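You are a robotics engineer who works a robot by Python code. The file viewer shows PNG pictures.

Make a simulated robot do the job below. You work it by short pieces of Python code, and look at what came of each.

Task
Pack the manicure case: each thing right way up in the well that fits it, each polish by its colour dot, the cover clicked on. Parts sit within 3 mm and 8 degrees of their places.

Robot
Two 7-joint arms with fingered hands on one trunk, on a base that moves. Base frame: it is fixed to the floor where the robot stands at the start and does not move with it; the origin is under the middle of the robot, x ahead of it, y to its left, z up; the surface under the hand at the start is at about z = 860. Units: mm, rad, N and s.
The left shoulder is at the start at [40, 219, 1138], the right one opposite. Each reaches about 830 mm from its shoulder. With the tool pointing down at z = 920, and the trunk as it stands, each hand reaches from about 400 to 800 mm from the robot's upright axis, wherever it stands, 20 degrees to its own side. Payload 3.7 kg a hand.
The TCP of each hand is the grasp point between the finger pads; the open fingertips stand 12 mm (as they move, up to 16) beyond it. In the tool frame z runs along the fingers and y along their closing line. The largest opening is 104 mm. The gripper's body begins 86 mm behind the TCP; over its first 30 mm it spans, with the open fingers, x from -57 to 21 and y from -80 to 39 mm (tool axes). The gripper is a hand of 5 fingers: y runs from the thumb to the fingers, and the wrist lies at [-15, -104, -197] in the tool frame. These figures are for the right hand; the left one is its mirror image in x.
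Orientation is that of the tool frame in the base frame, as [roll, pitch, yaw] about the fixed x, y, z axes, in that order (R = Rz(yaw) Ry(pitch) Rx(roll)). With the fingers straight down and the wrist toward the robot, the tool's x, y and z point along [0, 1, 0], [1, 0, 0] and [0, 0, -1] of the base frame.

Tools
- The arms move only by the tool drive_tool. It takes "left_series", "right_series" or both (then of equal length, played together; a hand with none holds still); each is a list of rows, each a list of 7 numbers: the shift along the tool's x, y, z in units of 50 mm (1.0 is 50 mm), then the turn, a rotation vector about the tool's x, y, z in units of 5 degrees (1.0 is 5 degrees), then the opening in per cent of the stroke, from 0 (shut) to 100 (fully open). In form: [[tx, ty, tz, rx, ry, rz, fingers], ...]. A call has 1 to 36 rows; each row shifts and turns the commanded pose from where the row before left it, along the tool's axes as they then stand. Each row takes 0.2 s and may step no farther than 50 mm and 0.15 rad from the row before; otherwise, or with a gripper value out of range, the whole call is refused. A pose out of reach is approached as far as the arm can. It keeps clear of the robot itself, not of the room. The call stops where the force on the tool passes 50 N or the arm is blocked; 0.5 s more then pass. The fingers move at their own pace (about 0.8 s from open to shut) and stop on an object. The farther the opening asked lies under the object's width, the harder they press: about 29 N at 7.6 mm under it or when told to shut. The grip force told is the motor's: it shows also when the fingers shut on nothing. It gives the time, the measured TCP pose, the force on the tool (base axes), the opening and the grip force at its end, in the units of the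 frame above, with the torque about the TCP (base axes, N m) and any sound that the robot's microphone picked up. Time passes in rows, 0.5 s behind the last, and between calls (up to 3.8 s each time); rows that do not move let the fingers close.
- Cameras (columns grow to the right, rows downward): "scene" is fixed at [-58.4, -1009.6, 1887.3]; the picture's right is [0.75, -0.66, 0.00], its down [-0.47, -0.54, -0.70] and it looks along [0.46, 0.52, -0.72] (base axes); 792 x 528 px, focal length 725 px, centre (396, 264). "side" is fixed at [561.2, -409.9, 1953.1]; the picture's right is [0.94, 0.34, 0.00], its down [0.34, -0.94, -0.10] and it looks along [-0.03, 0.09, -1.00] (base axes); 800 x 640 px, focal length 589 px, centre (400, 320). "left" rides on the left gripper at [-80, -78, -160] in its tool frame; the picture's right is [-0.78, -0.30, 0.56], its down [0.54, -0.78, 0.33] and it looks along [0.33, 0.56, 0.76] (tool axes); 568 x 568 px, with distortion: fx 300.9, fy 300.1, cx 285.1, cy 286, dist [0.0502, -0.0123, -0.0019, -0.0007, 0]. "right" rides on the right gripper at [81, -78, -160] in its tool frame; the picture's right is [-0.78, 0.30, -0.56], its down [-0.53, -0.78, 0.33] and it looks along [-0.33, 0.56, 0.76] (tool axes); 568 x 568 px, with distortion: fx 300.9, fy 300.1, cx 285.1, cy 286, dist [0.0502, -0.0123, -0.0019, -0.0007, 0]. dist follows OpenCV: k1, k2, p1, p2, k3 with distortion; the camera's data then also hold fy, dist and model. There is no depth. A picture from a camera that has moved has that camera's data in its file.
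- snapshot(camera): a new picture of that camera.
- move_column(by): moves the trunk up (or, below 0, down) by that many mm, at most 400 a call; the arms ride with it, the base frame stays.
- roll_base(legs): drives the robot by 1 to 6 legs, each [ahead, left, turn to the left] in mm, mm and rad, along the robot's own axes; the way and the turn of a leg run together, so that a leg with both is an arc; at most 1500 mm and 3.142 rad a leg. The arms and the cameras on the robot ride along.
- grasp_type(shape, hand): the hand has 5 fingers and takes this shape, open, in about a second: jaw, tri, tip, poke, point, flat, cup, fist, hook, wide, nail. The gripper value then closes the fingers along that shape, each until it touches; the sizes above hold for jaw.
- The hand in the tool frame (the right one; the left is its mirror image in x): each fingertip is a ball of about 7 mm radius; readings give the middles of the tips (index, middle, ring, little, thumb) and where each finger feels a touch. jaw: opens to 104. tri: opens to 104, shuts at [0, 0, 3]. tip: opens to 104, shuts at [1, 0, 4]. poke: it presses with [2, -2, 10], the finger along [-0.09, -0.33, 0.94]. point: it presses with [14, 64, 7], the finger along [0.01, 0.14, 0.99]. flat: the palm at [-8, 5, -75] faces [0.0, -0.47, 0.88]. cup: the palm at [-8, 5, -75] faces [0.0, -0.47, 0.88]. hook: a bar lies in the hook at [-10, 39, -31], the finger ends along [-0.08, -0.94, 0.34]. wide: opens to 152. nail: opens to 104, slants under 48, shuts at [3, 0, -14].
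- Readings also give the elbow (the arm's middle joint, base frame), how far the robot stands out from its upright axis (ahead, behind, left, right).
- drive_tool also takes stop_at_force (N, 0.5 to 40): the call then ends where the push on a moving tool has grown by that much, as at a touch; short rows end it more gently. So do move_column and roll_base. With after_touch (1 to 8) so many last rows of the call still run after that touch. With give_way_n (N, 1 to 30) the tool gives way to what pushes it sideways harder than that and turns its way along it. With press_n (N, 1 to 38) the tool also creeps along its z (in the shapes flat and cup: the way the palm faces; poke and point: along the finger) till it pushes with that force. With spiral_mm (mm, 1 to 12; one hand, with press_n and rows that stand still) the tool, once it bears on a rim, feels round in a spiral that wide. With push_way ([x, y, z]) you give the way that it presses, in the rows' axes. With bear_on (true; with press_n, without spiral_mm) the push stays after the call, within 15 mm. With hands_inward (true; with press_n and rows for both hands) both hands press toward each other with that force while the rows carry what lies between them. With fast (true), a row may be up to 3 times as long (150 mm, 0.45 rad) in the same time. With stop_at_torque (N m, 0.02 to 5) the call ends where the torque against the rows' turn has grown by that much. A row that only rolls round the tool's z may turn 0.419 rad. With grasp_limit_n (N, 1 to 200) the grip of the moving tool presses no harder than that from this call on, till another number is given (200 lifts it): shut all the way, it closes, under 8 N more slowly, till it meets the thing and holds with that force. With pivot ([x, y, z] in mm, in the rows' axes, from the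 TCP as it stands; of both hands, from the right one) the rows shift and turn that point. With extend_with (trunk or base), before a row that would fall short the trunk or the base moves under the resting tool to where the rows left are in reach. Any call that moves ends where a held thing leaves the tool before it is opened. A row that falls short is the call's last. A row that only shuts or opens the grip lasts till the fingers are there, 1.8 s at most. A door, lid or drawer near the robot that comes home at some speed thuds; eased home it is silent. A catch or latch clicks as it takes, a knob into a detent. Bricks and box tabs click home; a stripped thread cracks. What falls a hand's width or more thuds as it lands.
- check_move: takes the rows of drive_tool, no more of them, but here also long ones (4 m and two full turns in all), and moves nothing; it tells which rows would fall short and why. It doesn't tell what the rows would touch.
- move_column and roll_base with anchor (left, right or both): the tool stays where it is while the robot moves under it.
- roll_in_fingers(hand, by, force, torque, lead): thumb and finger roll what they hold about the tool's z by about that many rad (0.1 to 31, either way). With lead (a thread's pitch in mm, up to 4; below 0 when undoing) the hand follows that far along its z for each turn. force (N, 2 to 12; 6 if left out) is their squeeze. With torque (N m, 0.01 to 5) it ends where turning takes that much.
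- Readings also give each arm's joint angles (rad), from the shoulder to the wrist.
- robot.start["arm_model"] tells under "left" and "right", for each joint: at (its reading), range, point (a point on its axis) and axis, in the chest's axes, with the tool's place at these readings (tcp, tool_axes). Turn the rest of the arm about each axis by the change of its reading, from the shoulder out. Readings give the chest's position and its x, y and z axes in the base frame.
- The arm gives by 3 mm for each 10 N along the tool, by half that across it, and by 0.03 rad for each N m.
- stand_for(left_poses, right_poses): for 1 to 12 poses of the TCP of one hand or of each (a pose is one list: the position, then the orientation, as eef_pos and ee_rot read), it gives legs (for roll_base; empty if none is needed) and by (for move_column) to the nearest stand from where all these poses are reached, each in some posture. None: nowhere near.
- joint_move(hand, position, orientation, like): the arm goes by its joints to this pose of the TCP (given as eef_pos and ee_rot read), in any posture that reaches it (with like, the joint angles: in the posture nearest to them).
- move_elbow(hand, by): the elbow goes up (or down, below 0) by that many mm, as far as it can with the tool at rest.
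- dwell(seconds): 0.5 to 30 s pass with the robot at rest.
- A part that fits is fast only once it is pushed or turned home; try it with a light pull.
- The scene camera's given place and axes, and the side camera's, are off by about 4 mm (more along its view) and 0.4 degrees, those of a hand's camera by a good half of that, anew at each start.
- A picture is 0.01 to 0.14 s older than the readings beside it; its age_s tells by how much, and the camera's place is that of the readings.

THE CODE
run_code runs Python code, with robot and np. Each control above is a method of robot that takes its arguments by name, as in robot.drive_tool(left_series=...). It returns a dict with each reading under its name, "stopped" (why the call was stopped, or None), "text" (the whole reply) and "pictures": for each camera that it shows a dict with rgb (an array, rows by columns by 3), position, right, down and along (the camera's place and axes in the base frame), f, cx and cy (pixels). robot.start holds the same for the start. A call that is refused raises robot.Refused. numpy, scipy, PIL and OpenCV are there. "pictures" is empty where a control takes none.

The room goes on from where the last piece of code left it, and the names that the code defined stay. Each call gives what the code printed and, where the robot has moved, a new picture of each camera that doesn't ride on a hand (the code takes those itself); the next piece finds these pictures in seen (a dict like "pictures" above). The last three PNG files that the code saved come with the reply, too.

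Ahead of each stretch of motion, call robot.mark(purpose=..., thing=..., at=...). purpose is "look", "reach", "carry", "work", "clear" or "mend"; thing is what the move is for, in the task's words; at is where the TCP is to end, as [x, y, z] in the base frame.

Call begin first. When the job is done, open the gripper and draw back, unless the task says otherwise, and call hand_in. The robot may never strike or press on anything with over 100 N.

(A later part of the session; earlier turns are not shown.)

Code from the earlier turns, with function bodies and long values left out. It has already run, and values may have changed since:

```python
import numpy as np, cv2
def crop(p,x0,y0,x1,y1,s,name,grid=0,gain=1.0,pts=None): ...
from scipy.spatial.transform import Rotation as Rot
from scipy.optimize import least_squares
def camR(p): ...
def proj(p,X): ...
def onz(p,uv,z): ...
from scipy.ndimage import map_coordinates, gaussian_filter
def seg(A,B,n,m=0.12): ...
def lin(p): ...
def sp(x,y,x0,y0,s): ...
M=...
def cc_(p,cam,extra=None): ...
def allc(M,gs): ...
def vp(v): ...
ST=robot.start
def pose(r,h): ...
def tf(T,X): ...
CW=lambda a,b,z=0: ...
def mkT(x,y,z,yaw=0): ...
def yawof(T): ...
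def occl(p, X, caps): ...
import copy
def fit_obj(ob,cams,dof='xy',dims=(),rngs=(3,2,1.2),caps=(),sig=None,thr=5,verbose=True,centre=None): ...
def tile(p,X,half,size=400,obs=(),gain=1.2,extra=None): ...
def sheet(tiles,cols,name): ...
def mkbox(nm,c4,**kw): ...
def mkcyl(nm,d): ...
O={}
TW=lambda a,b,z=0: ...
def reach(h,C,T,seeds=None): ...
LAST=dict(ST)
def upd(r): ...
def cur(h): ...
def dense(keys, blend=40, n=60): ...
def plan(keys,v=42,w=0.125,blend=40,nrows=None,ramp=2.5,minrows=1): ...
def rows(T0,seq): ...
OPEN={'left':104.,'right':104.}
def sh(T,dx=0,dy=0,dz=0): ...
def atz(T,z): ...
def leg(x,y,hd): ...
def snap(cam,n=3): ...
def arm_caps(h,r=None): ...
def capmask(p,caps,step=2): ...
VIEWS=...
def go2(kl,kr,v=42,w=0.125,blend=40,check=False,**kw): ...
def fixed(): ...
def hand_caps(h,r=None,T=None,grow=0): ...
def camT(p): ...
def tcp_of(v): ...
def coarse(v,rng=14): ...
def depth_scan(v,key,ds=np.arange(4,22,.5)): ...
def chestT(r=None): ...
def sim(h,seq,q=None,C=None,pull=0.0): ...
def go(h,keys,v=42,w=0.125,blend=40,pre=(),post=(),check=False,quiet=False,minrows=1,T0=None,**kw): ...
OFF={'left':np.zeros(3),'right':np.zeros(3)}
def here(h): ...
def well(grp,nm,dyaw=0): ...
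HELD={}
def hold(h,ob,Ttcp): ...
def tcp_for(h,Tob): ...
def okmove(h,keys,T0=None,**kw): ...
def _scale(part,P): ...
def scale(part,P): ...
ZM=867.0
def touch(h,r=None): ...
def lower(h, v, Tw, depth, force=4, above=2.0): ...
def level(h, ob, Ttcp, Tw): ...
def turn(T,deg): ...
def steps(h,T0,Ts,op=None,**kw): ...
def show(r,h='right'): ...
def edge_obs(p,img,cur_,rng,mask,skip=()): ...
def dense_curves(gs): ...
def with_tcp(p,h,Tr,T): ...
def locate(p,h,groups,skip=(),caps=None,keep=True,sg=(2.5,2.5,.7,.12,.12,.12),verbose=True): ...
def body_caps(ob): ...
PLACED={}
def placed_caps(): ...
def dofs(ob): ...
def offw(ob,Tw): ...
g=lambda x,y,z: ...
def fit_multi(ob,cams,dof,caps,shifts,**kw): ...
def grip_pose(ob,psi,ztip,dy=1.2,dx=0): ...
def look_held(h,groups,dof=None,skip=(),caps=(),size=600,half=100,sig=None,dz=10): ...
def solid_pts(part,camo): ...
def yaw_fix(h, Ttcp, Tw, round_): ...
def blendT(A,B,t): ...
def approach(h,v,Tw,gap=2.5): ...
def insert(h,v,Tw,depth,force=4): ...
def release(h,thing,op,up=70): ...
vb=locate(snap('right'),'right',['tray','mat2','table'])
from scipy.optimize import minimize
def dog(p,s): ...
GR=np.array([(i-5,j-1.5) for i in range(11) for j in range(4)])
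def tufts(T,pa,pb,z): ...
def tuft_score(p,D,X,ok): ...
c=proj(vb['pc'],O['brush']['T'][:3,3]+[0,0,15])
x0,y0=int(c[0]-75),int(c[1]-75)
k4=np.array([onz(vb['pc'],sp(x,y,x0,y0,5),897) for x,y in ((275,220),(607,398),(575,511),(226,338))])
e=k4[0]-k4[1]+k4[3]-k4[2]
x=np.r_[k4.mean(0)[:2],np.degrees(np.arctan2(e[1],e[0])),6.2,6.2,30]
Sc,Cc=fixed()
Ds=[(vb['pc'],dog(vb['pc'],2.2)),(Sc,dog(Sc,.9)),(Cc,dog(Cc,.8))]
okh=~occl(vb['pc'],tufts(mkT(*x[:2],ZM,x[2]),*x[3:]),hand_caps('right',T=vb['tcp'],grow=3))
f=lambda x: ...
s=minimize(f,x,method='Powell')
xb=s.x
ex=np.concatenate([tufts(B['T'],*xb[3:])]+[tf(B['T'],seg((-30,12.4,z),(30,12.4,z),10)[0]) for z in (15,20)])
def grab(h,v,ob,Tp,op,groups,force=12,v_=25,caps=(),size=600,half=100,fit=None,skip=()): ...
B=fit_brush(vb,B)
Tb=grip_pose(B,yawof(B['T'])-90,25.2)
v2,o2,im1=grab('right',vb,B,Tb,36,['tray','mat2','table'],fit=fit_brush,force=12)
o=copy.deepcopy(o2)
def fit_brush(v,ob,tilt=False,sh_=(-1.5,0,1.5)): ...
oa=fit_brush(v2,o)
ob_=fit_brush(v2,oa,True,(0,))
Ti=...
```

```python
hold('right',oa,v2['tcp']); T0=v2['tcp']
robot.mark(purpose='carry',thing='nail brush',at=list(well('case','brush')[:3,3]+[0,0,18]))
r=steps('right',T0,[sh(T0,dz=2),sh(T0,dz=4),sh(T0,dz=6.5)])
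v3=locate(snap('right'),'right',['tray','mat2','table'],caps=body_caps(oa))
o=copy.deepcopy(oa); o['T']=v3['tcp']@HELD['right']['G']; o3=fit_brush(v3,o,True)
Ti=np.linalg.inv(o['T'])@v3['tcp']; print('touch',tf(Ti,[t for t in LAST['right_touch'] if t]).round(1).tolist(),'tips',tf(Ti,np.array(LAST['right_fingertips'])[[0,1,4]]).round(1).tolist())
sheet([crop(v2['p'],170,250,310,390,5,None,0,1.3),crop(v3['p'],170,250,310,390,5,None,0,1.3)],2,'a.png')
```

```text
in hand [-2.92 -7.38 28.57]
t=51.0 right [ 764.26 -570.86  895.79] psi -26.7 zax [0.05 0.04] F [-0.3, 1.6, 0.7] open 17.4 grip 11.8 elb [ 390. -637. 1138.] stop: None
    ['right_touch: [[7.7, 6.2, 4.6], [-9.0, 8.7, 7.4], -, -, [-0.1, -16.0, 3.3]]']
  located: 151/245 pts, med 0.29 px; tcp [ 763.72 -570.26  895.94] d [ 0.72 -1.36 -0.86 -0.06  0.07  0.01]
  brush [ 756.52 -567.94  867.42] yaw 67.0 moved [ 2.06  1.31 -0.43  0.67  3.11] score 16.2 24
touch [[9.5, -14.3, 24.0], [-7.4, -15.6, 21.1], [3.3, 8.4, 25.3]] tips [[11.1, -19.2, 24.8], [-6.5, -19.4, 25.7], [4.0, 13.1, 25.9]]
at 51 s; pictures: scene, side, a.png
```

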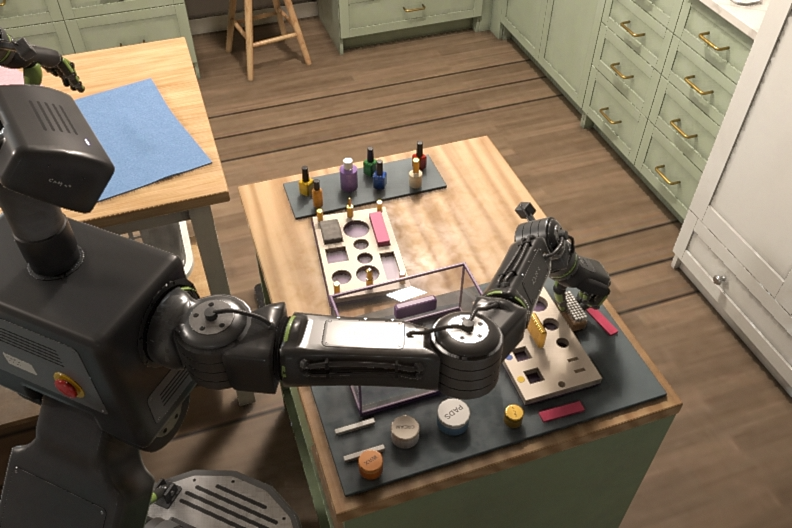

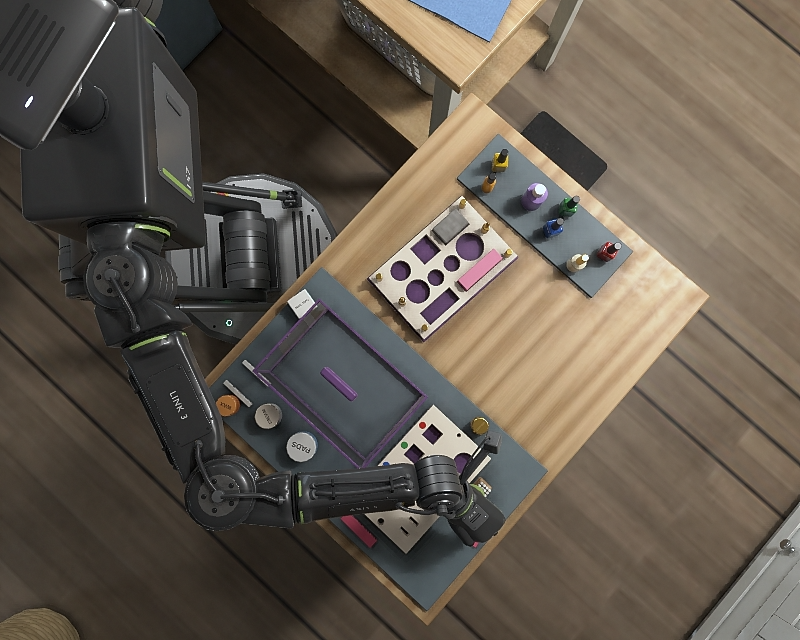

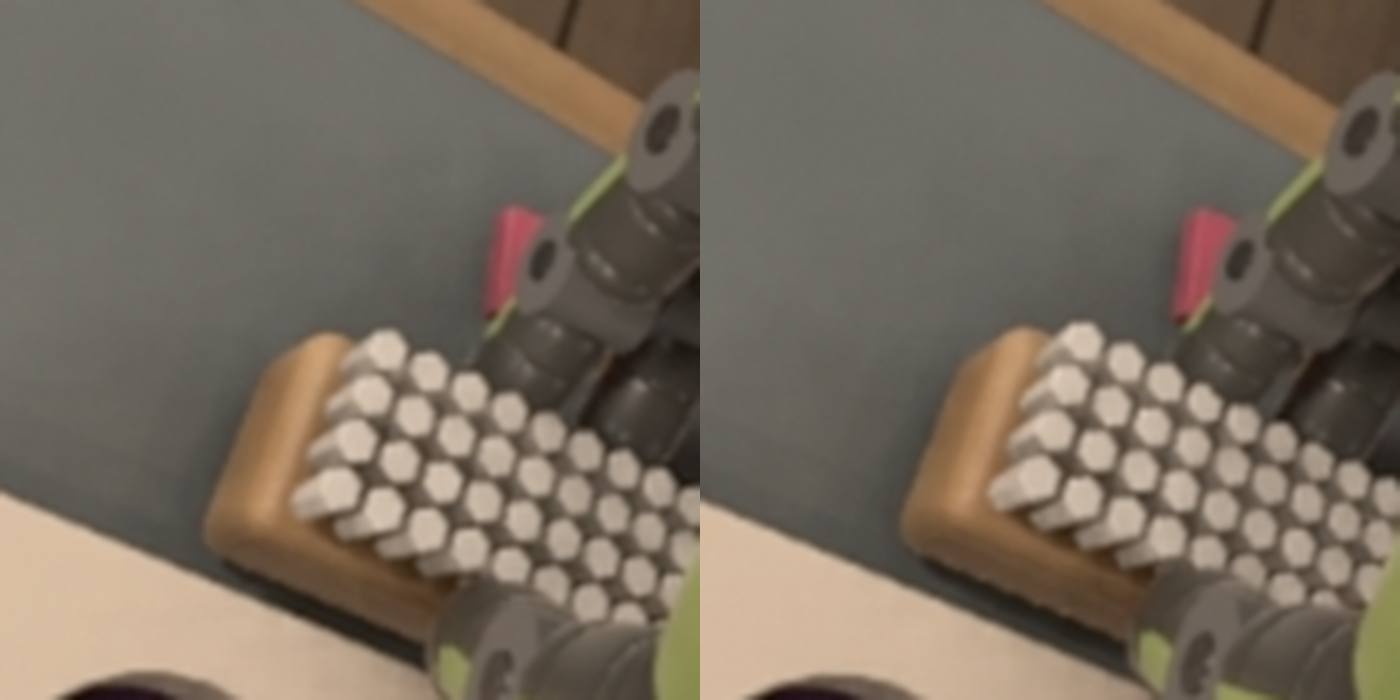

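```python
hold('right',o3,v3['tcp']); T0=v3['tcp']
r=go('right',[(atz(T0,925),0)],T0=T0,v=20)
v4=locate(snap('right'),'right',['tray','mat2','table'],caps=body_caps(oa))
o=copy.deepcopy(o3); o['T']=v4['tcp']@HELD['right']['G']; o4=fit_brush(v4,o,True); mv=np.linalg.norm(tf(o4['T'],[0,0,31])-tf(o['T'],[0,0,31])); print('crept',mv,LAST['right_fingertips'])
ims=[crop(v4['p'],170,250,310,390,5,None,0,1.3)]
Tw=well('case','brush')
if mv<1.2 and LAST['right_opening']>15:
    hold('right',o4,v4['tcp']); T0=v4['tcp']; Th=yaw_fix('right',T0,sh(Tw,dz=9),False)
    keys=[(atz(T0,972),0),(atz(blendT(T0,Th,.5),972)+np.pad([[35],[18],[0]],((0,1),(3,0))),0),(atz(Th,970),0),(Th,0)]
    r=go('right',keys,T0=T0,blend=[30,120,25],v=36)
    p=snap('right'); o=copy.deepcopy(o4); o['T']=here('right')@HELD['right']['G']; v=locate(p,'right',['case','mat1'],caps=body_caps(o)+placed_caps())
    o['T']=v['tcp']@HELD['right']['G']; ob=fit_brush(v,o,True); offw(ob,Tw)
    X=np.concatenate([c[0] for c in allc(M,['case']).values()])
    ims.append(tile(v['pc'],ob['T'][:3,3]+[0,0,12],90,700,[ob],extra=np.r_[X,tufts(ob['T'],*xb[3:])],gain=1.35))
sheet(ims,2,'a.png')
```

```text
in hand [-1.16 -7.47 28.53]
t=52.2 right [ 763.42 -569.76  925.74] psi -26.9 zax [0.05 0.04] F [0.2, -0.2, 0.2] open 16.6 grip 12.2 elb [ 389. -641. 1140.] stop: None
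    ['right_touch: [[8.4, 5.7, 4.1], [-9.0, 8.3, 8.4], -, -, [0.2, -15.7, 3.0]]']
    rows 4 err [-0.3   0.5   0.74] [ 0.05 -0.07 -0.13]
  located: 193/322 pts, med 0.24 px; tcp [ 762.35 -571.18  926.36] d [-0.35 -2.78 -0.24  0.03  0.02 -0.02]
  brush [ 757.41 -567.5   897.81] yaw 67.3 moved [ 1.71  0.95  0.37  0.83 -1.19] score 15.4 28
crept 1.8085665036312077 [[9.7, 11.0, 3.8], [-7.3, 13.6, 3.2], [-25.7, -4.9, -65.1], [-37.0, -6.3, -70.3], [0.3, -20.7, 2.7]]
at 52 s; pictures: scene, side, a.png
```

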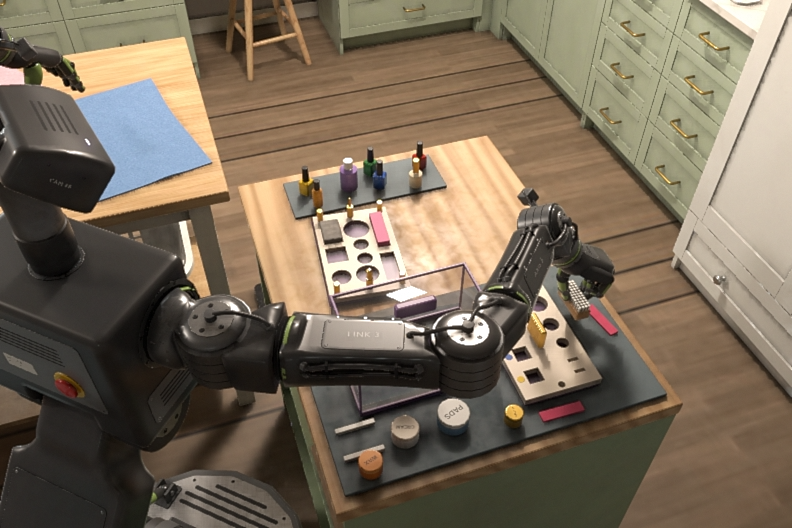

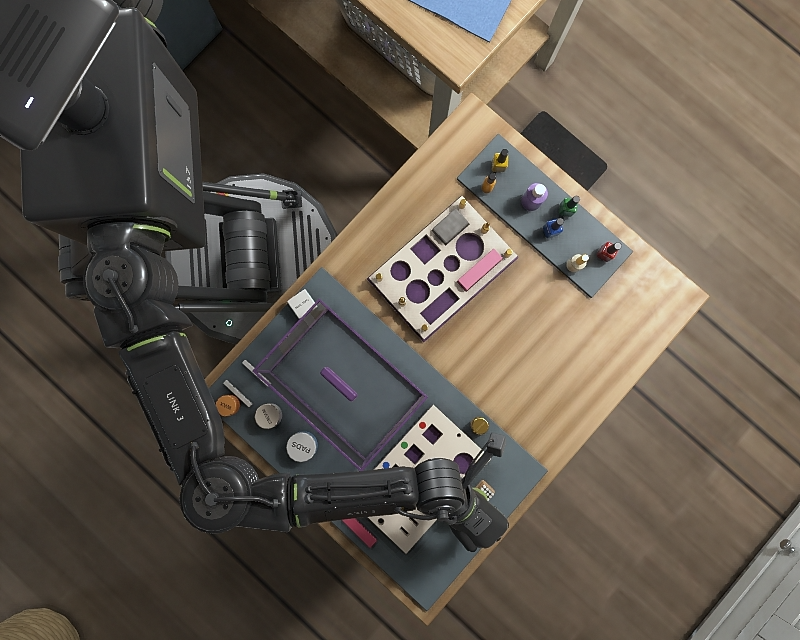

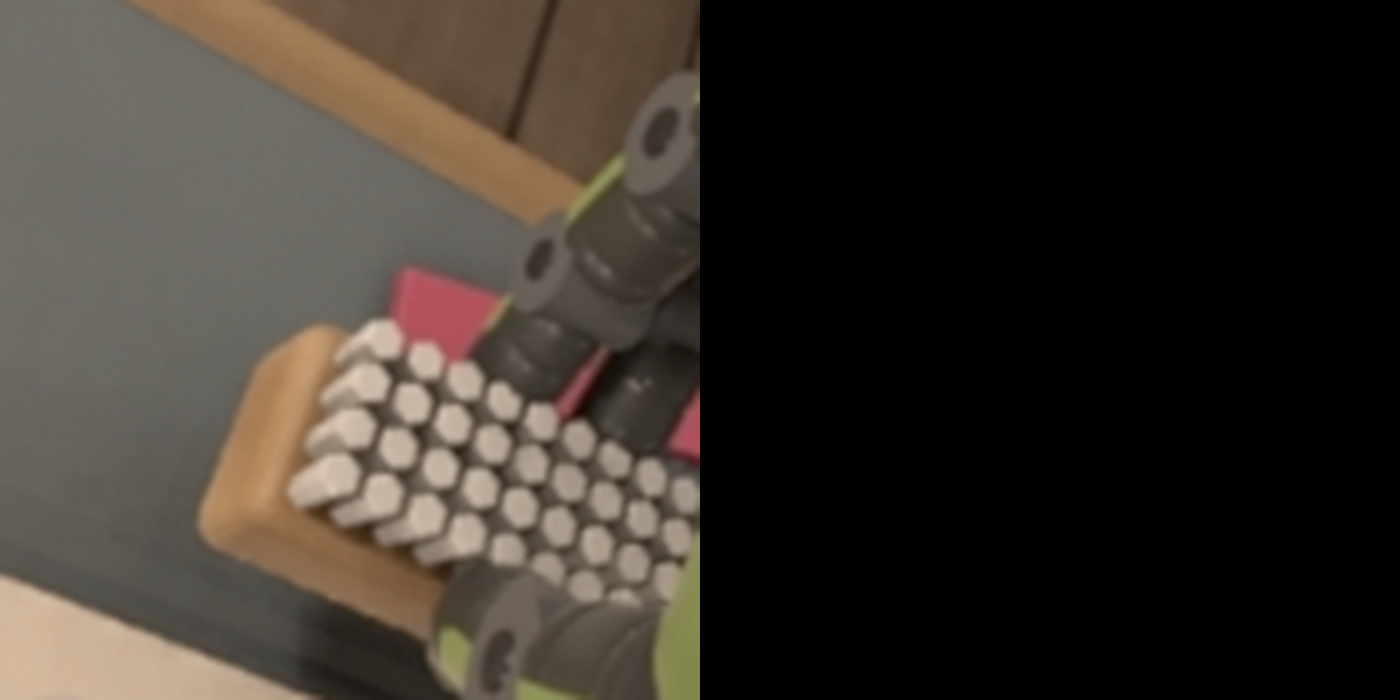

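```python
TC={h:np.linalg.inv(pose(ST,h))@camT(ST['pictures'][h]) for h in ('left','right')}
for w_ in VIEWS[8:]:
    T=camT(w_['p'])@np.linalg.inv(TC['right']); Tr=pose(w_['r'],'right'); print('%.1f'%w_['r']['clock'],T[:3,3]-Tr[:3,3],np.degrees(Rot.from_matrix(T[:3,:3]@Tr[:3,:3].T).as_rotvec()))
p=robot.snapshot(camera='right')['pictures']['right']; print((camT(p)@np.linalg.inv(TC['right']))[:3,3],cur('right')[:3,3])
```

```text
12.2 [-0.77 -0.28 -0.61] [-0.07 -0.03 -0.07]
16.7 [-0.49  0.95  0.61] [ 0.02 -0.13  0.12]
18.4 [ 0.19 -0.27  1.23] [ 0.17 -0.13  0.13]
19.3 [-0.72  0.95  0.77] [-0.01  0.02  0.09]
26.3 [-0.62  0.54 -0.06] [ 0.06 -0.04  0.1 ]
28.8 [ 1.27  0.65 -0.3 ] [-0.03 -0.11  0.23]
32.2 [ 0.79 -0.34  0.13] [ 0.12 -0.02  0.01]
34.2 [ 0.1  -0.78  0.08] [0.02 0.02 0.02]
36.3 [0.8  1.23 0.19] [ 0.04 -0.12  0.15]
39.3 [-0.23  1.46  0.83] [ 0.06 -0.23  0.02]
40.0 [-1.59  1.03 -0.12] [ 0.11 -0.02  0.04]
47.1 [ 1.1   1.18 -0.43] [ 0.   -0.08  0.09]
50.1 [-0.51  0.37  0.32] [-0.08 -0.13  0.09]
51.0 [0.42 2.01 1.5 ] [ 0.02 -0.1  -0.03]
52.2 [1.85 2.29 0.86] [ 0.05 -0.11  0.09]
[ 764.55 -566.11  927.46] [ 762.7 -568.4  926.6]
at 52 s; pictures: none, as the robot has not moved
```

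```python
print(TC['right'][:3,3],TC['left'][:3,3])
def tcp_nom(p,h): return camT(p)@np.linalg.inv(TC[h])
def tcp_of(v): return camT(vp(v))@np.linalg.inv(camT(cc_(v['p'],v['cam'])))@tcp_nom(v['p'],v['cam'])
def locate(p,h,groups,skip=(),caps=None,keep=True,sg=(2.5,2.5,.7,.12,.12,.12),verbose=True):
    Tr=tcp_nom(p,h); mask=capmask(cc_(p,h),hand_caps(h,T=Tr,grow=3)+list(caps or []),4); img=lin(p); cur_=dense_curves(groups)
    Tl=cur(h); xm=.4*np.r_[Tl[:3,3]-Tr[:3,3],np.degrees(Rot.from_matrix(Tl[:3,:3]@Tr[:3,:3].T).as_rotvec())]
    def mk(x):
        T=Tr.copy(); T[:3,3]+=x[:3]; T[:3,:3]=Rot.from_rotvec(np.radians(x[3:])).as_matrix()@Tr[:3,:3]; return T
    best=None
    for st in ([*OFF[h][:2],0],[0,0,0]):
        x=np.r_[st,0,0,0.]+xm
        for rng in (6,3,2,1.5):
            X,q,n=edge_obs(with_tcp(p,h,Tr,mk(x)),img,cur_,rng,mask,skip)
            def res(x,raw=False):
                r=((proj(with_tcp(p,h,Tr,mk(x)),X)-q)*n).sum(1)
                if raw: return r
                r=r/max(.3,rng/6); return np.r_[np.sign(r)*np.sqrt(np.log1p(r*r))*.4,(x-xm)/np.array(sg)]
            x=least_squares(res,x,max_nfev=20).x
        r=res(x,True); sc=(np.abs(r)<.4).sum()
        if best is None or sc>best[0]: best=(sc,x,len(r),np.median(np.abs(r)))
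    sc,x,N,md=best; T=mk(x); pc=with_tcp(p,h,Tr,T); p0=cc_(p,h)
    ex=np.r_[camR(p)@(pc['position']-p0['position']),np.degrees(Rot.from_matrix(camR(p0)@camR(pc).T).as_rotvec())]
    v=dict(p=p,cam=h,g=list(groups),x=ex,skip=list(skip),mask=mask,r=dict(LAST),tcp=T,pc=pc,case=M['case'].copy(),tray=M['tray'].copy())
    if keep: VIEWS.append(v)
    if verbose: print('  located: %d/%d pts, med %.2f px; tcp'%(sc,N,md),T[:3,3],'d',x)
    OFF[h]=T[:3,3]-Tl[:3,3]
    return v
for w_,q in ((v2,oa),(v3,o3),(v4,o4)): w_['tcp']=tcp_of(w_); print((np.linalg.inv(w_['tcp'])@tf(q['T'],[0,0,31]).tolist().__add__([1]))[:3])
hold('right',o4,v4['tcp']); T0=v4['tcp']; Th=yaw_fix('right',T0,sh(Tw,dz=9),False)
keys=[(atz(T0,972),0),(sh(atz(blendT(T0,Th,.5),972),35,18),0),(atz(Th,970),0),(Th,0)]
r=go('right',keys,T0=T0,blend=[30,120,25],v=36)
p=snap('right'); o=copy.deepcopy(o4); o['T']=here('right')@HELD['right']['G']; v=locate(p,'right',['case','mat1'],caps=body_caps(o)+placed_caps())
o['T']=v['tcp']@HELD['right']['G']; ob=fit_brush(v,o,True); offw(ob,Tw)
X=np.concatenate([c[0] for c in allc(M,['case']).values()])
sheet([tile(v['pc'],ob['T'][:3,3]+[0,0,12],90,800,[ob],extra=np.r_[X,tufts(ob['T'],*xb[3:])],gain=1.35)],1,'a.png')
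```

```text
[  79.78  -77.79 -160.07] [ -79.44  -79.07 -158.09]
[-2.81 -6.75 -2.13]
[-2.52 -5.27 -0.93]
[-1.91 -5.4  -1.58]
  in hand [-1.91 -6.73 29.39]
t=56.3 right [ 591.9  -266.6   913.72] psi -32.3 zax [-0.05  0.3 ] F [0.4, 0.8, 0.2] open 16.4 grip 12.0 elb [ 465. -514. 1153.] stop: None
    ['right_touch: [[7.8, 6.3, 3.7], [-11.4, 8.4, 8.4], -, -, [-0.9, -16.4, 3.6]]']
    rows 15 err [-1.23 -1.22 -3.9 ] [0.2  0.2  0.15]
  located: 190/286 pts, med 0.25 px; tcp [ 590.56 -264.94  914.52] d [ 0.48 -1.38  0.45  0.02 -0.1  -0.15]
  brush [ 583.26 -263.45  885.14] yaw 61.8 moved [-0.31 -0.46  0.04 -0.45  0.69] score 18.1 22
  off the well (a,b,z) [-1.67  2.8   5.93] yaw 0.2 tilt [ 0.27 -2.96]
at 56 s; pictures: scene, side, a.png
```

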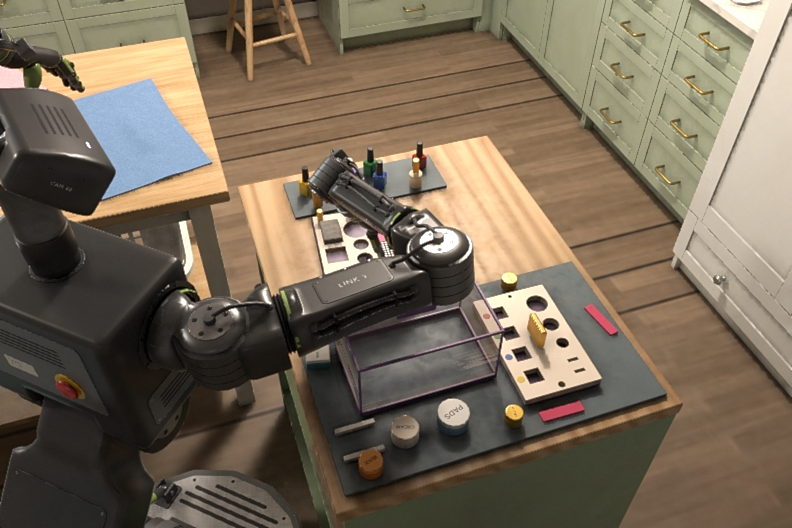

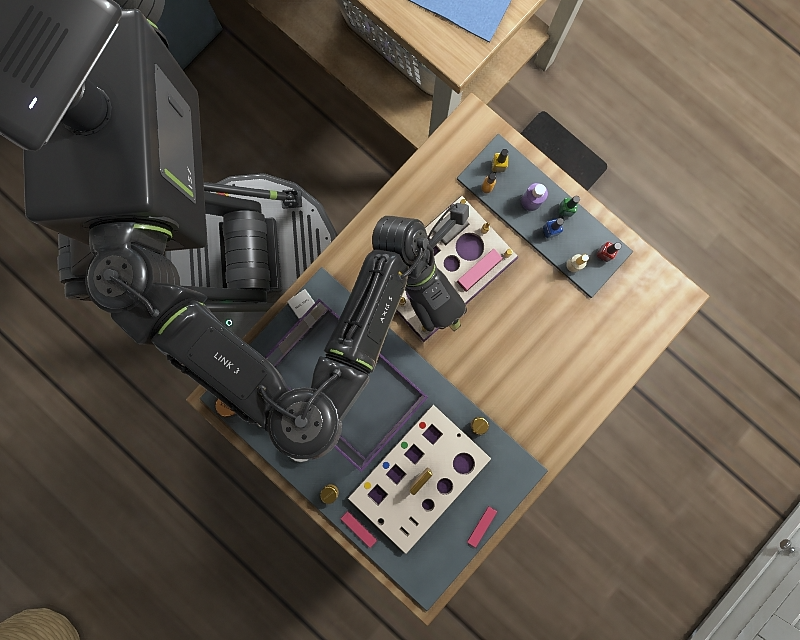

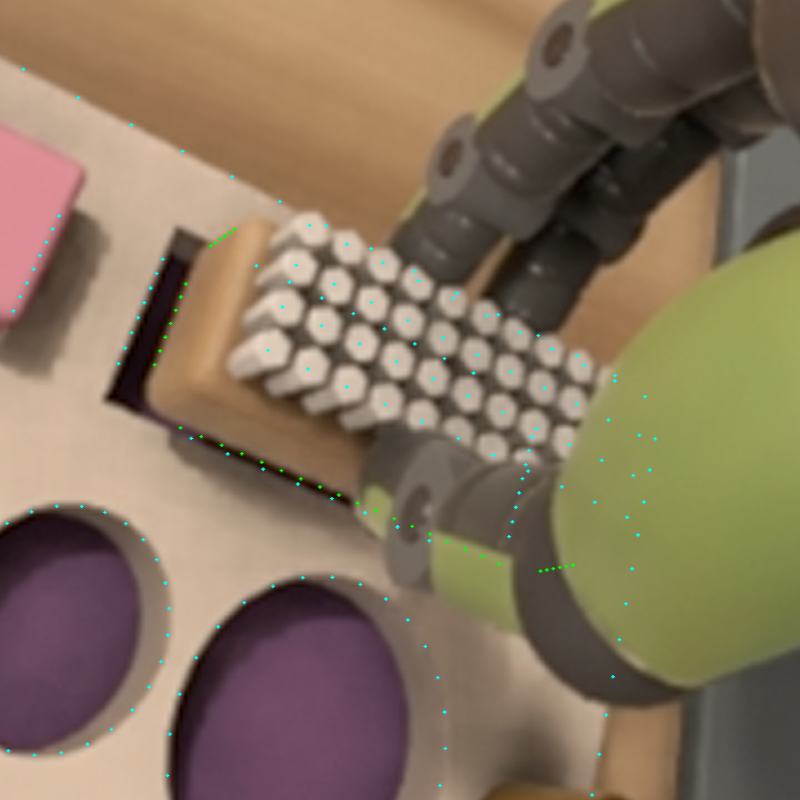

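```python
def meanT(Ts):
    T=np.eye(4); T[:3,3]=np.mean([t[:3,3] for t in Ts],0); T[:3,:3]=Rot.from_matrix([t[:3,:3] for t in Ts]).mean().as_matrix(); return T
TC['right']=meanT([np.linalg.inv(pose(w_['r'],'right'))@camT(w_['p']) for w_ in VIEWS if 'r' in w_ and w_['cam']=='right']+[TC['right']]); print(TC['right'][:3,3])
def brush_pose(v,o):
    o=fit_brush(v,o,False,(-.7,.7)); o=fit_obj(o,[v['pc']],'rp',caps=hand_caps('right',T=v['tcp'],grow=1),centre=tf(o['T'],[0,0,31]),rngs=(2,1.5),sig=[1,1,1,2,2,2]); return fit_brush(v,o,False,(0,))
v['tcp']=tcp_of(v); ob=brush_pose(v,ob); offw(ob,Tw); hold('right',ob,v['tcp'])
r=approach('right',v,Tw,2.5)
p=snap('right'); o=copy.deepcopy(ob); o['T']=here('right')@HELD['right']['G']; v=locate(p,'right',['case','mat1'],caps=body_caps(o)+placed_caps())
o['T']=v['tcp']@HELD['right']['G']; offw(o,Tw)
im=tile(v['pc'],o['T'][:3,3]+[0,0,12],90,700,[o],extra=np.r_[X,tufts(o['T'],*xb[3:])],gain=1.35)
r,d=insert('right',v,Tw,10.5)
sheet([im,crop(snap('right'),150,235,325,410,4,None,0,1.3)],2,'a.png')
```

```text
[  80.24  -78.27 -160.3 ]
  brush [ 583.22 -263.43  885.14] yaw 61.7 moved [-0.04  0.03 -0.08] score 18.0 24
brush pos [ 583.77 -263.73  885.12] yaw 61.7 tilt [ 1.72 -0.62] d [-0.56 -1.01] dims [] sd [0.32 0.2 ] [(0, 22, 0.07)]
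  brush [ 583.72 -263.7   885.12] yaw 61.6 moved [-0.06  0.03 -0.09] score 17.7 26
  off the well (a,b,z) [-1.66  2.28  5.91] yaw 0.0 tilt [ 0.27 -1.81]
  in hand [-2.06 -6.6  29.17]
t=57.0 right [ 593.11 -266.44  911.87] psi -32.3 zax [-0.05  0.3 ] F [0.3, -0.3, -0.3] open 17.2 grip 12.2 elb [ 464. -514. 1150.] stop: None
    ['right_touch: [[8.1, 5.6, 3.8], [-10.4, 8.6, 8.4], -, -, [-0.7, -15.4, 2.1]]']
  located: 178/277 pts, med 0.24 px; tcp [ 593.89 -266.26  911.71] d [ 0.86 -0.81  0.12 -0.01 -0.08  0.05]
  off the well (a,b,z) [-0.52 -1.04  3.35] yaw 0.1 tilt [ 0.2  -1.87]
t=58.4 right [ 594.89 -262.96  899.41] psi -32.3 zax [-0.05  0.3 ] F [-0.3, 0.1, -0.3] open 17.6 grip 12.6 elb [ 466. -512. 1146.] stop: None
    ['right_touch: [[8.2, 6.2, 3.4], [-8.6, 7.8, 6.8], -, -, [-0.9, -16.6, 2.9]]']
   depth 9.0 of 10.5 side err [1.67 2.36]
at 58 s; pictures: scene, side, a.png
```

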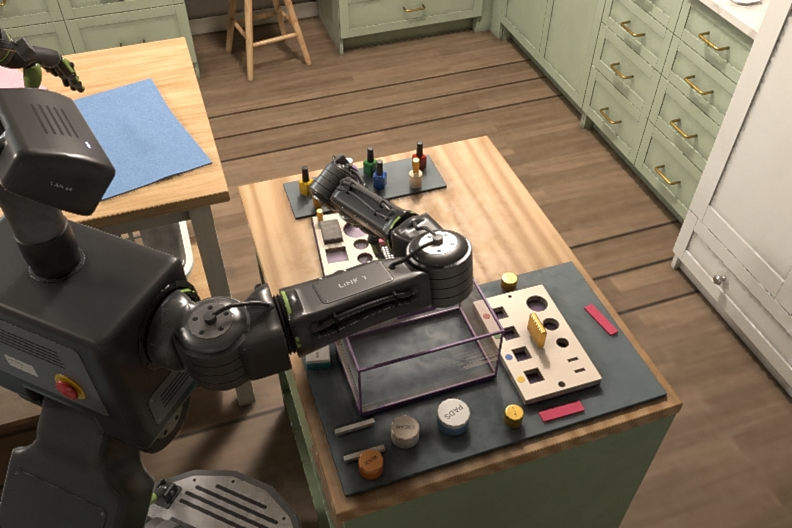

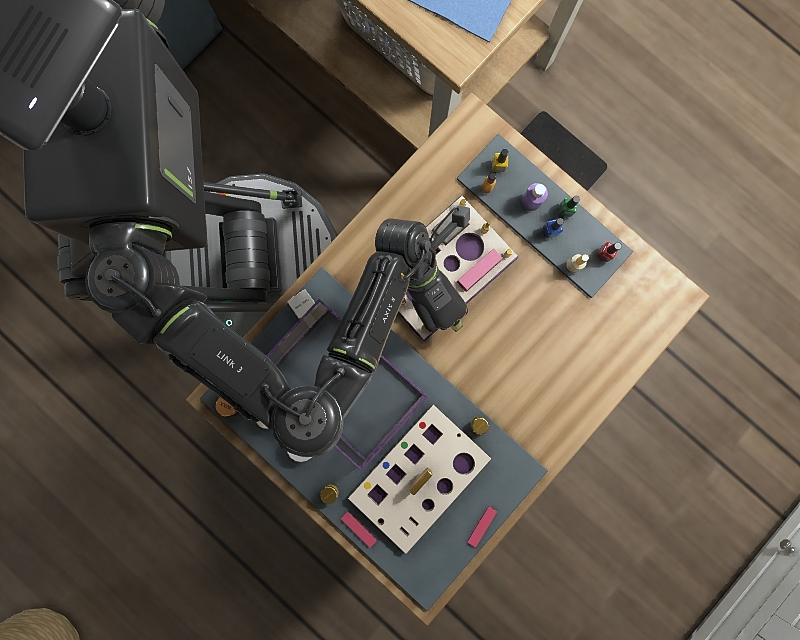

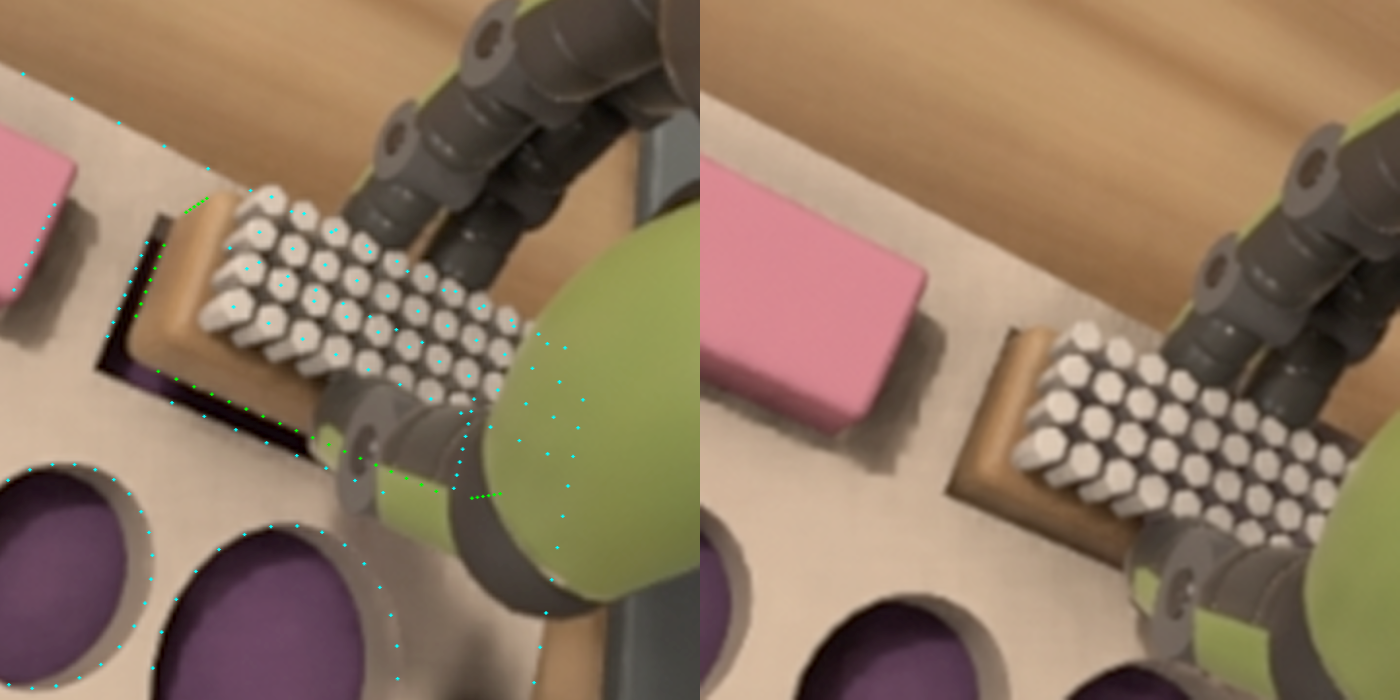

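```python
release('right','nail brush',34)
PLACED['brush']=dict(B,T=sh(well('case','brush'),dz=-11))
Sc,Cc=fixed()
for nm in ('wax','cream','pads','potA','potB'):
    d={'wax':36,'cream':42.9,'pads':51.2,'potA':29,'potB':29}[nm]; O[nm]['T'][2,3]=ZM; O[nm]['parts']=[dict(k='cyl',d=[d],z=[0,O[nm]['parts'][0]['z'][1]],r=[1.5],inner=0,rb=0)]
    O[nm]=fit_obj(O[nm],[Sc,Cc],'xy',[(0,'z',1),(0,'d',0)])
ob=O['potA']; Tp=grip_pose(ob,0,17.5,dy=.5); T0=here('right')
keys=[(atz(T0,962),40),(atz(Tp,965),44),(atz(Tp,922),44)]
go('right',keys,check=1,blend=[30,35])
robot.mark(purpose='reach',thing='glitter pot',at=list(Tp[:3,3]))
r=go('right',keys,blend=[30,35])
vb=locate(snap('right'),'right',['tray','mat2','table'],caps=body_caps(ob))
ob=fit_multi(ob,[vb['pc']],'xy',hand_caps('right',T=vb['tcp'],grow=1),[np.zeros(3)],dims=[(0,'d',0)]); print(ob['parts'])
sheet([tile(vb['pc'],ob['T'][:3,3]+[0,0,12],60,600,[ob],gain=1.4)],1,'a.png')
```

```text
t=59.7 right [ 593.69 -263.76  899.71] psi -32.3 zax [-0.05  0.3 ] F [-0.5, -0.5, -0.4] open 34.9 grip 0.0 elb [ 466. -512. 1149.] stop: None
wax pos [ 285.48 -564.98  867.  ] yaw 0.0 tilt [0. 0.] d [-0.97  0.55] dims [29.12 35.83] sd [0.14 0.15] [(0, 48, 0.14), (1, 46, 0.23)]
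cream pos [ 362.12 -557.61  867.  ] yaw 0.0 tilt [0. 0.] d [-0.85  0.42] dims [29.57 43.1 ] sd [0.13 0.13] [(0, 52, 0.12), (1, 51, 0.21)]
pads pos [ 438.58 -587.65  867.  ] yaw 0.0 tilt [0. 0.] d [-0.96  0.38] dims [29.58 51.06] sd [0.15 0.15] [(0, 47, 0.17), (1, 48, 0.2)]
potA pos [ 726.58 -445.42  867.  ] yaw 0.0 tilt [0. 0.] d [-0.67  0.48] dims [26.8  27.51] sd [0.23 0.15] [(0, 49, 0.23), (1, 48, 0.27)]
potB pos [ 513.81 -650.1   867.  ] yaw 0.0 tilt [0. 0.] d [-0.1   0.66] dims [25.29 29.19] sd [0.16 0.15] [(0, 48, 0.21), (1, 50, 0.24)]
10 rows; elbow z [1149 1160 1171 1168 1163 1158 1154 1150 1144 1143] err 0.0 margin [1.18 1.22 0.79 0.6  1.7  0.23 0.92] end elbow [ 388.04 -635.18 1143.15]
t=62.8 right [ 728.19 -443.56  923.81] psi -0.3 zax [-0.09 -0.34] F [-0.7, 0.0, -0.8] open 43.9 grip 0.1 elb [ 390. -637. 1142.] stop: None
    rows 10 err [1.11 1.86 1.81] [-0.34  0.09 -0.28]
  located: 160/306 pts, med 0.36 px; tcp [ 727.91 -444.99  923.04] d [ 0.39  0.23  0.41 -0.08 -0.07  0.11]
  potA: 31/51 med 0.36 pos [ 725.99 -444.26  867.  ] yaw 0.0 moved [-0.58  1.16  0.  ] 0.0 deg tilt [0. 0.]
[{'k': 'cyl', 'd': [np.float64(28.141639121246463)], 'z': [0, np.float64(26.795029858523826)], 'r': [1.5], 'inner': 0, 'rb': 0}]
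at 63 s; pictures: scene, side, a.png
```

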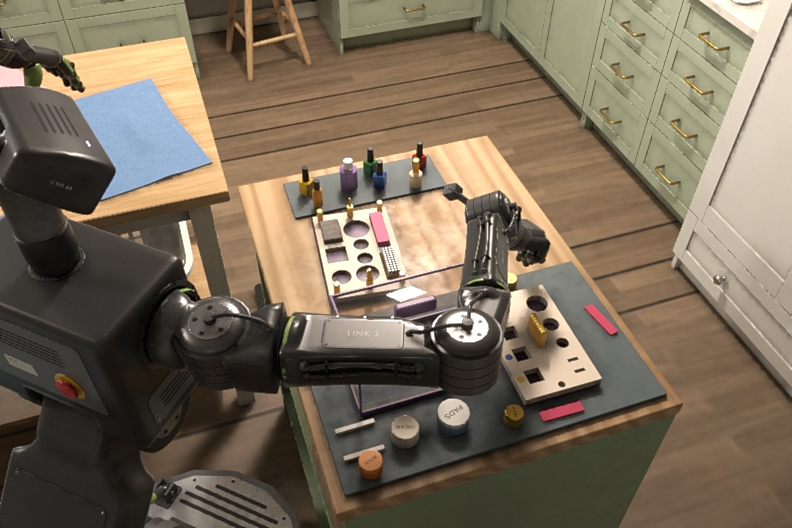

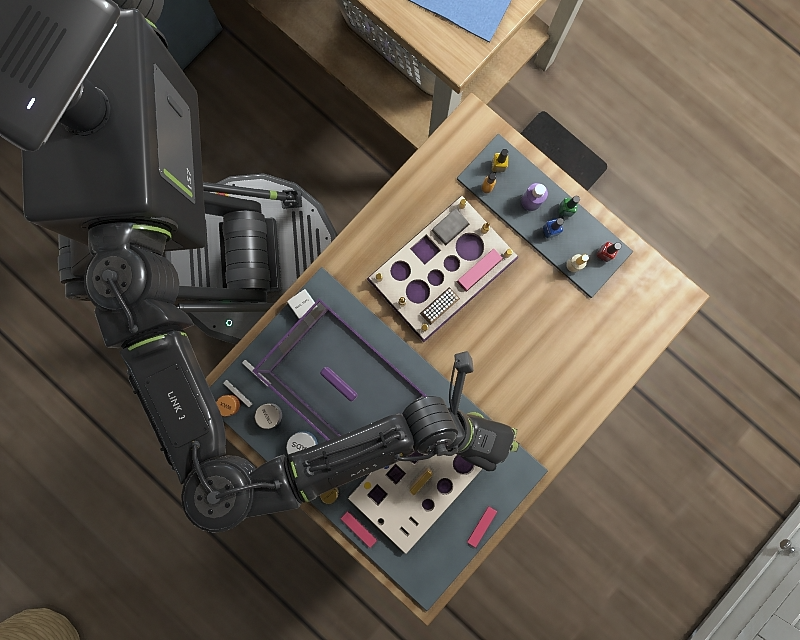

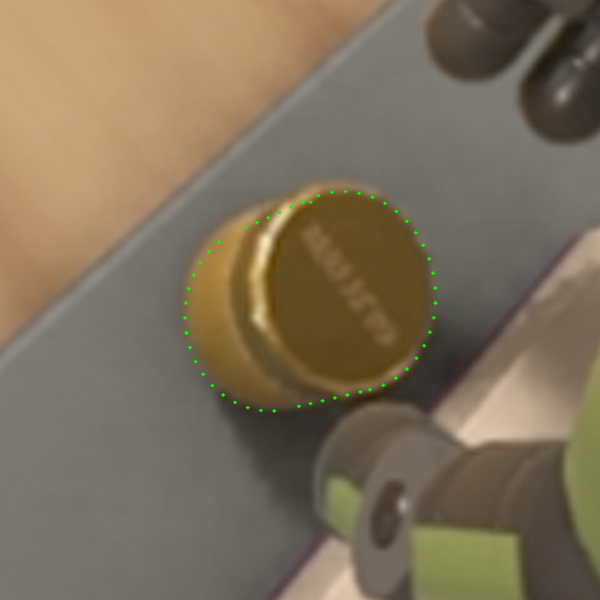

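```python
def disc(d,z): return dict(k='cyl',d=[d],z=[z-.01,z],bot=0,disc=1)
_sp2=solid_pts
def solid_pts(part,camo):
    P,Tn,lab=_sp2(part,camo)
    if part.get('disc'): k=lab==1; return P[k],Tn[k],lab[k]
    return P,Tn,lab
po=dict(ob,parts=[dict(k='cyl',d=[29.],z=[0,17.],top=0),disc(26.,25.5)])
po=fit_obj(po,[vb['pc'],VIEWS[6] and vp(VIEWS[6]),Sc],'xy',[(0,'d',0),(1,'d',0),(1,'z',1)],caps=hand_caps('right',T=vb['tcp'],grow=0),rngs=(2,1.5,1.2))
po['parts'][1]['z'][0]=po['parts'][1]['z'][1]-.01
po=fit_obj(po,[vb['pc']],'xy',[(0,'d',0),(1,'d',0),(1,'z',1)],caps=hand_caps('right',T=vb['tcp'],grow=0),rngs=(2,1.5,1.2))
sheet([tile(vb['pc'],po['T'][:3,3]+[0,0,12],40,500,[po],gain=1.4),tile(vb['pc'],[690,-500,885],200,500,[],extra=np.concatenate([c[0] for c in allc(M,['tray','mat2']).values()]),gain=1.2)],2,'a.png')
```

```text
potA pos [ 727.25 -444.68  867.  ] yaw 0.0 tilt [0. 0.] d [ 1.25 -0.42] dims [29.6  27.21 23.96] sd [0.09 0.12] [(0, 67, 0.2), (1, 11, 0.1)]
potA pos [ 727.36 -444.76  867.  ] yaw 0.0 tilt [0. 0.] d [ 0.11 -0.09] dims [29.72 27.27 23.67] sd [0.2  0.18] [(0, 67, 0.19)]
at 63 s; pictures: a.png
```

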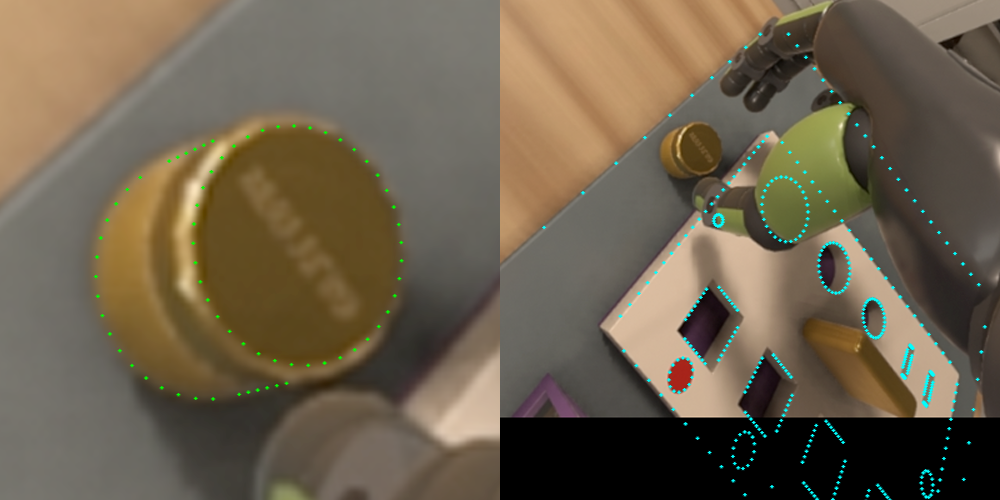

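```python
po['parts'][0]['d']=[29.5]; po['parts'][1]=disc(27.25,23.8)
def good_grip(h,v2,o2,top,n=2,margin=4):
    ts=[t for t in (LAST.get(h+'_touch') or []) if t is not None]; zs=[(tf(v2['tcp'],t)-o2['T'][:3,3])[2] for t in ts]
    return len(ts)>=n and max(zs)<top-margin and abs(LAST[h+'_wrist_force'][2])<5 and LAST[h+'_gripper_force']>3
Tp=grip_pose(po,0,16.2,dy=0)
v2,o2,im1=grab('right',vb,po,Tp,42,['tray','mat2','table'],force=10,half=70)
ims=[im1]; Tw=well('case','p1')
if good_grip('right',v2,o2,23.8):
    T0=v2['tcp']; Th=yaw_fix('right',turn(T0,25),sh(Tw,dz=9),True)
    keys=[(atz(T0,965),0),(sh(atz(blendT(T0,Th,.5),968),30,15),0),(atz(Th,965),0),(Th,0)]
    go('right',keys,T0=T0,check=1,blend=[35,100,25],v=38)
    robot.mark(purpose='carry',thing='glitter pot',at=list(Th[:3,3]-[0,0,17]))
    r=go('right',keys,T0=T0,blend=[35,100,25],v=38)
    v,ob,im=look_held('right',['case','mat1'],half=70); offw(ob,Tw); ims.append(im)
sheet(ims,2,'a.png')
```

```text
located: 75/128 pts, med 0.24 px; tcp [ 726.46 -446.03  888.21] d [ 1.68 -0.74 -0.66  0.01 -0.07 -0.  ]
t=65.5 right [ 726.86 -443.63  886.31] psi 0.1 zax [-0.03 -0.  ] F [-0.4, 0.3, 0.8] open 23.9 grip 6.9 elb [ 392. -635. 1133.] stop: None
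    ['right_touch: [[6.2, 14.0, 4.1], [-5.0, 13.5, 3.9], -, -, [1.6, -15.4, 2.6]]']
  located: 72/132 pts, med 0.36 px; tcp [ 726.32 -444.37  887.05] d [-0.3  -0.08 -0.74 -0.04 -0.02 -0.01]
  potA: 26/52 med 0.45 pos [ 726.23 -443.73  867.  ] yaw 0.0 moved [-1.13  1.03  0.  ] 0.0 deg tilt [0. 0.]
  in hand [ 0.65 -0.12 20.05]
  touches above the bottom: [16.0, 16.2, 17.4] tips [[9.1, 19.4, 4.0], [-7.9, 16.7, 4.7], [0.6, -20.3, 3.0]]
14 rows; elbow z [1136 1141 1148 1153 1155 1158 1160 1162 1164 1166 1167 1157 1148 1144] err 0.0 margin [1.23 1.28 0.8  0.54 1.71 0.76 1.75] end elbow [ 459.03 -527.89 1144.92]
t=67.5 right [ 689.22 -326.87  967.15] psi 10.3 zax [-0.15 -0.03] F [-0.1, 0.3, 0.6] open 7.1 grip 0.1 elb [ 421. -602. 1160.] stop: stopped in row 8 (right hand): the held thing left the tool; the commanded pose is now the
    rows 14 err [ 107.89 -145.75   58.89] [ -0.04   0.24 -14.83]
  located: 128/139 pts, med 0.08 px; tcp [ 689.52 -326.55  966.85] d [-0.16 -0.24  0.41  0.01 -0.02  0.04]
  potA: 5/10 med 0.55 pos [ 688.03 -324.65  946.8 ] yaw 10.2 moved [-1.17  1.26  0.  ] 0.0 deg tilt [ 0.32 -0.08]
  off the well (a,b,z) [ -75.79 -162.7    67.59] yaw -51.4 tilt [ 0.08 -0.32]
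at 68 s; pictures: scene, side, a.png
```

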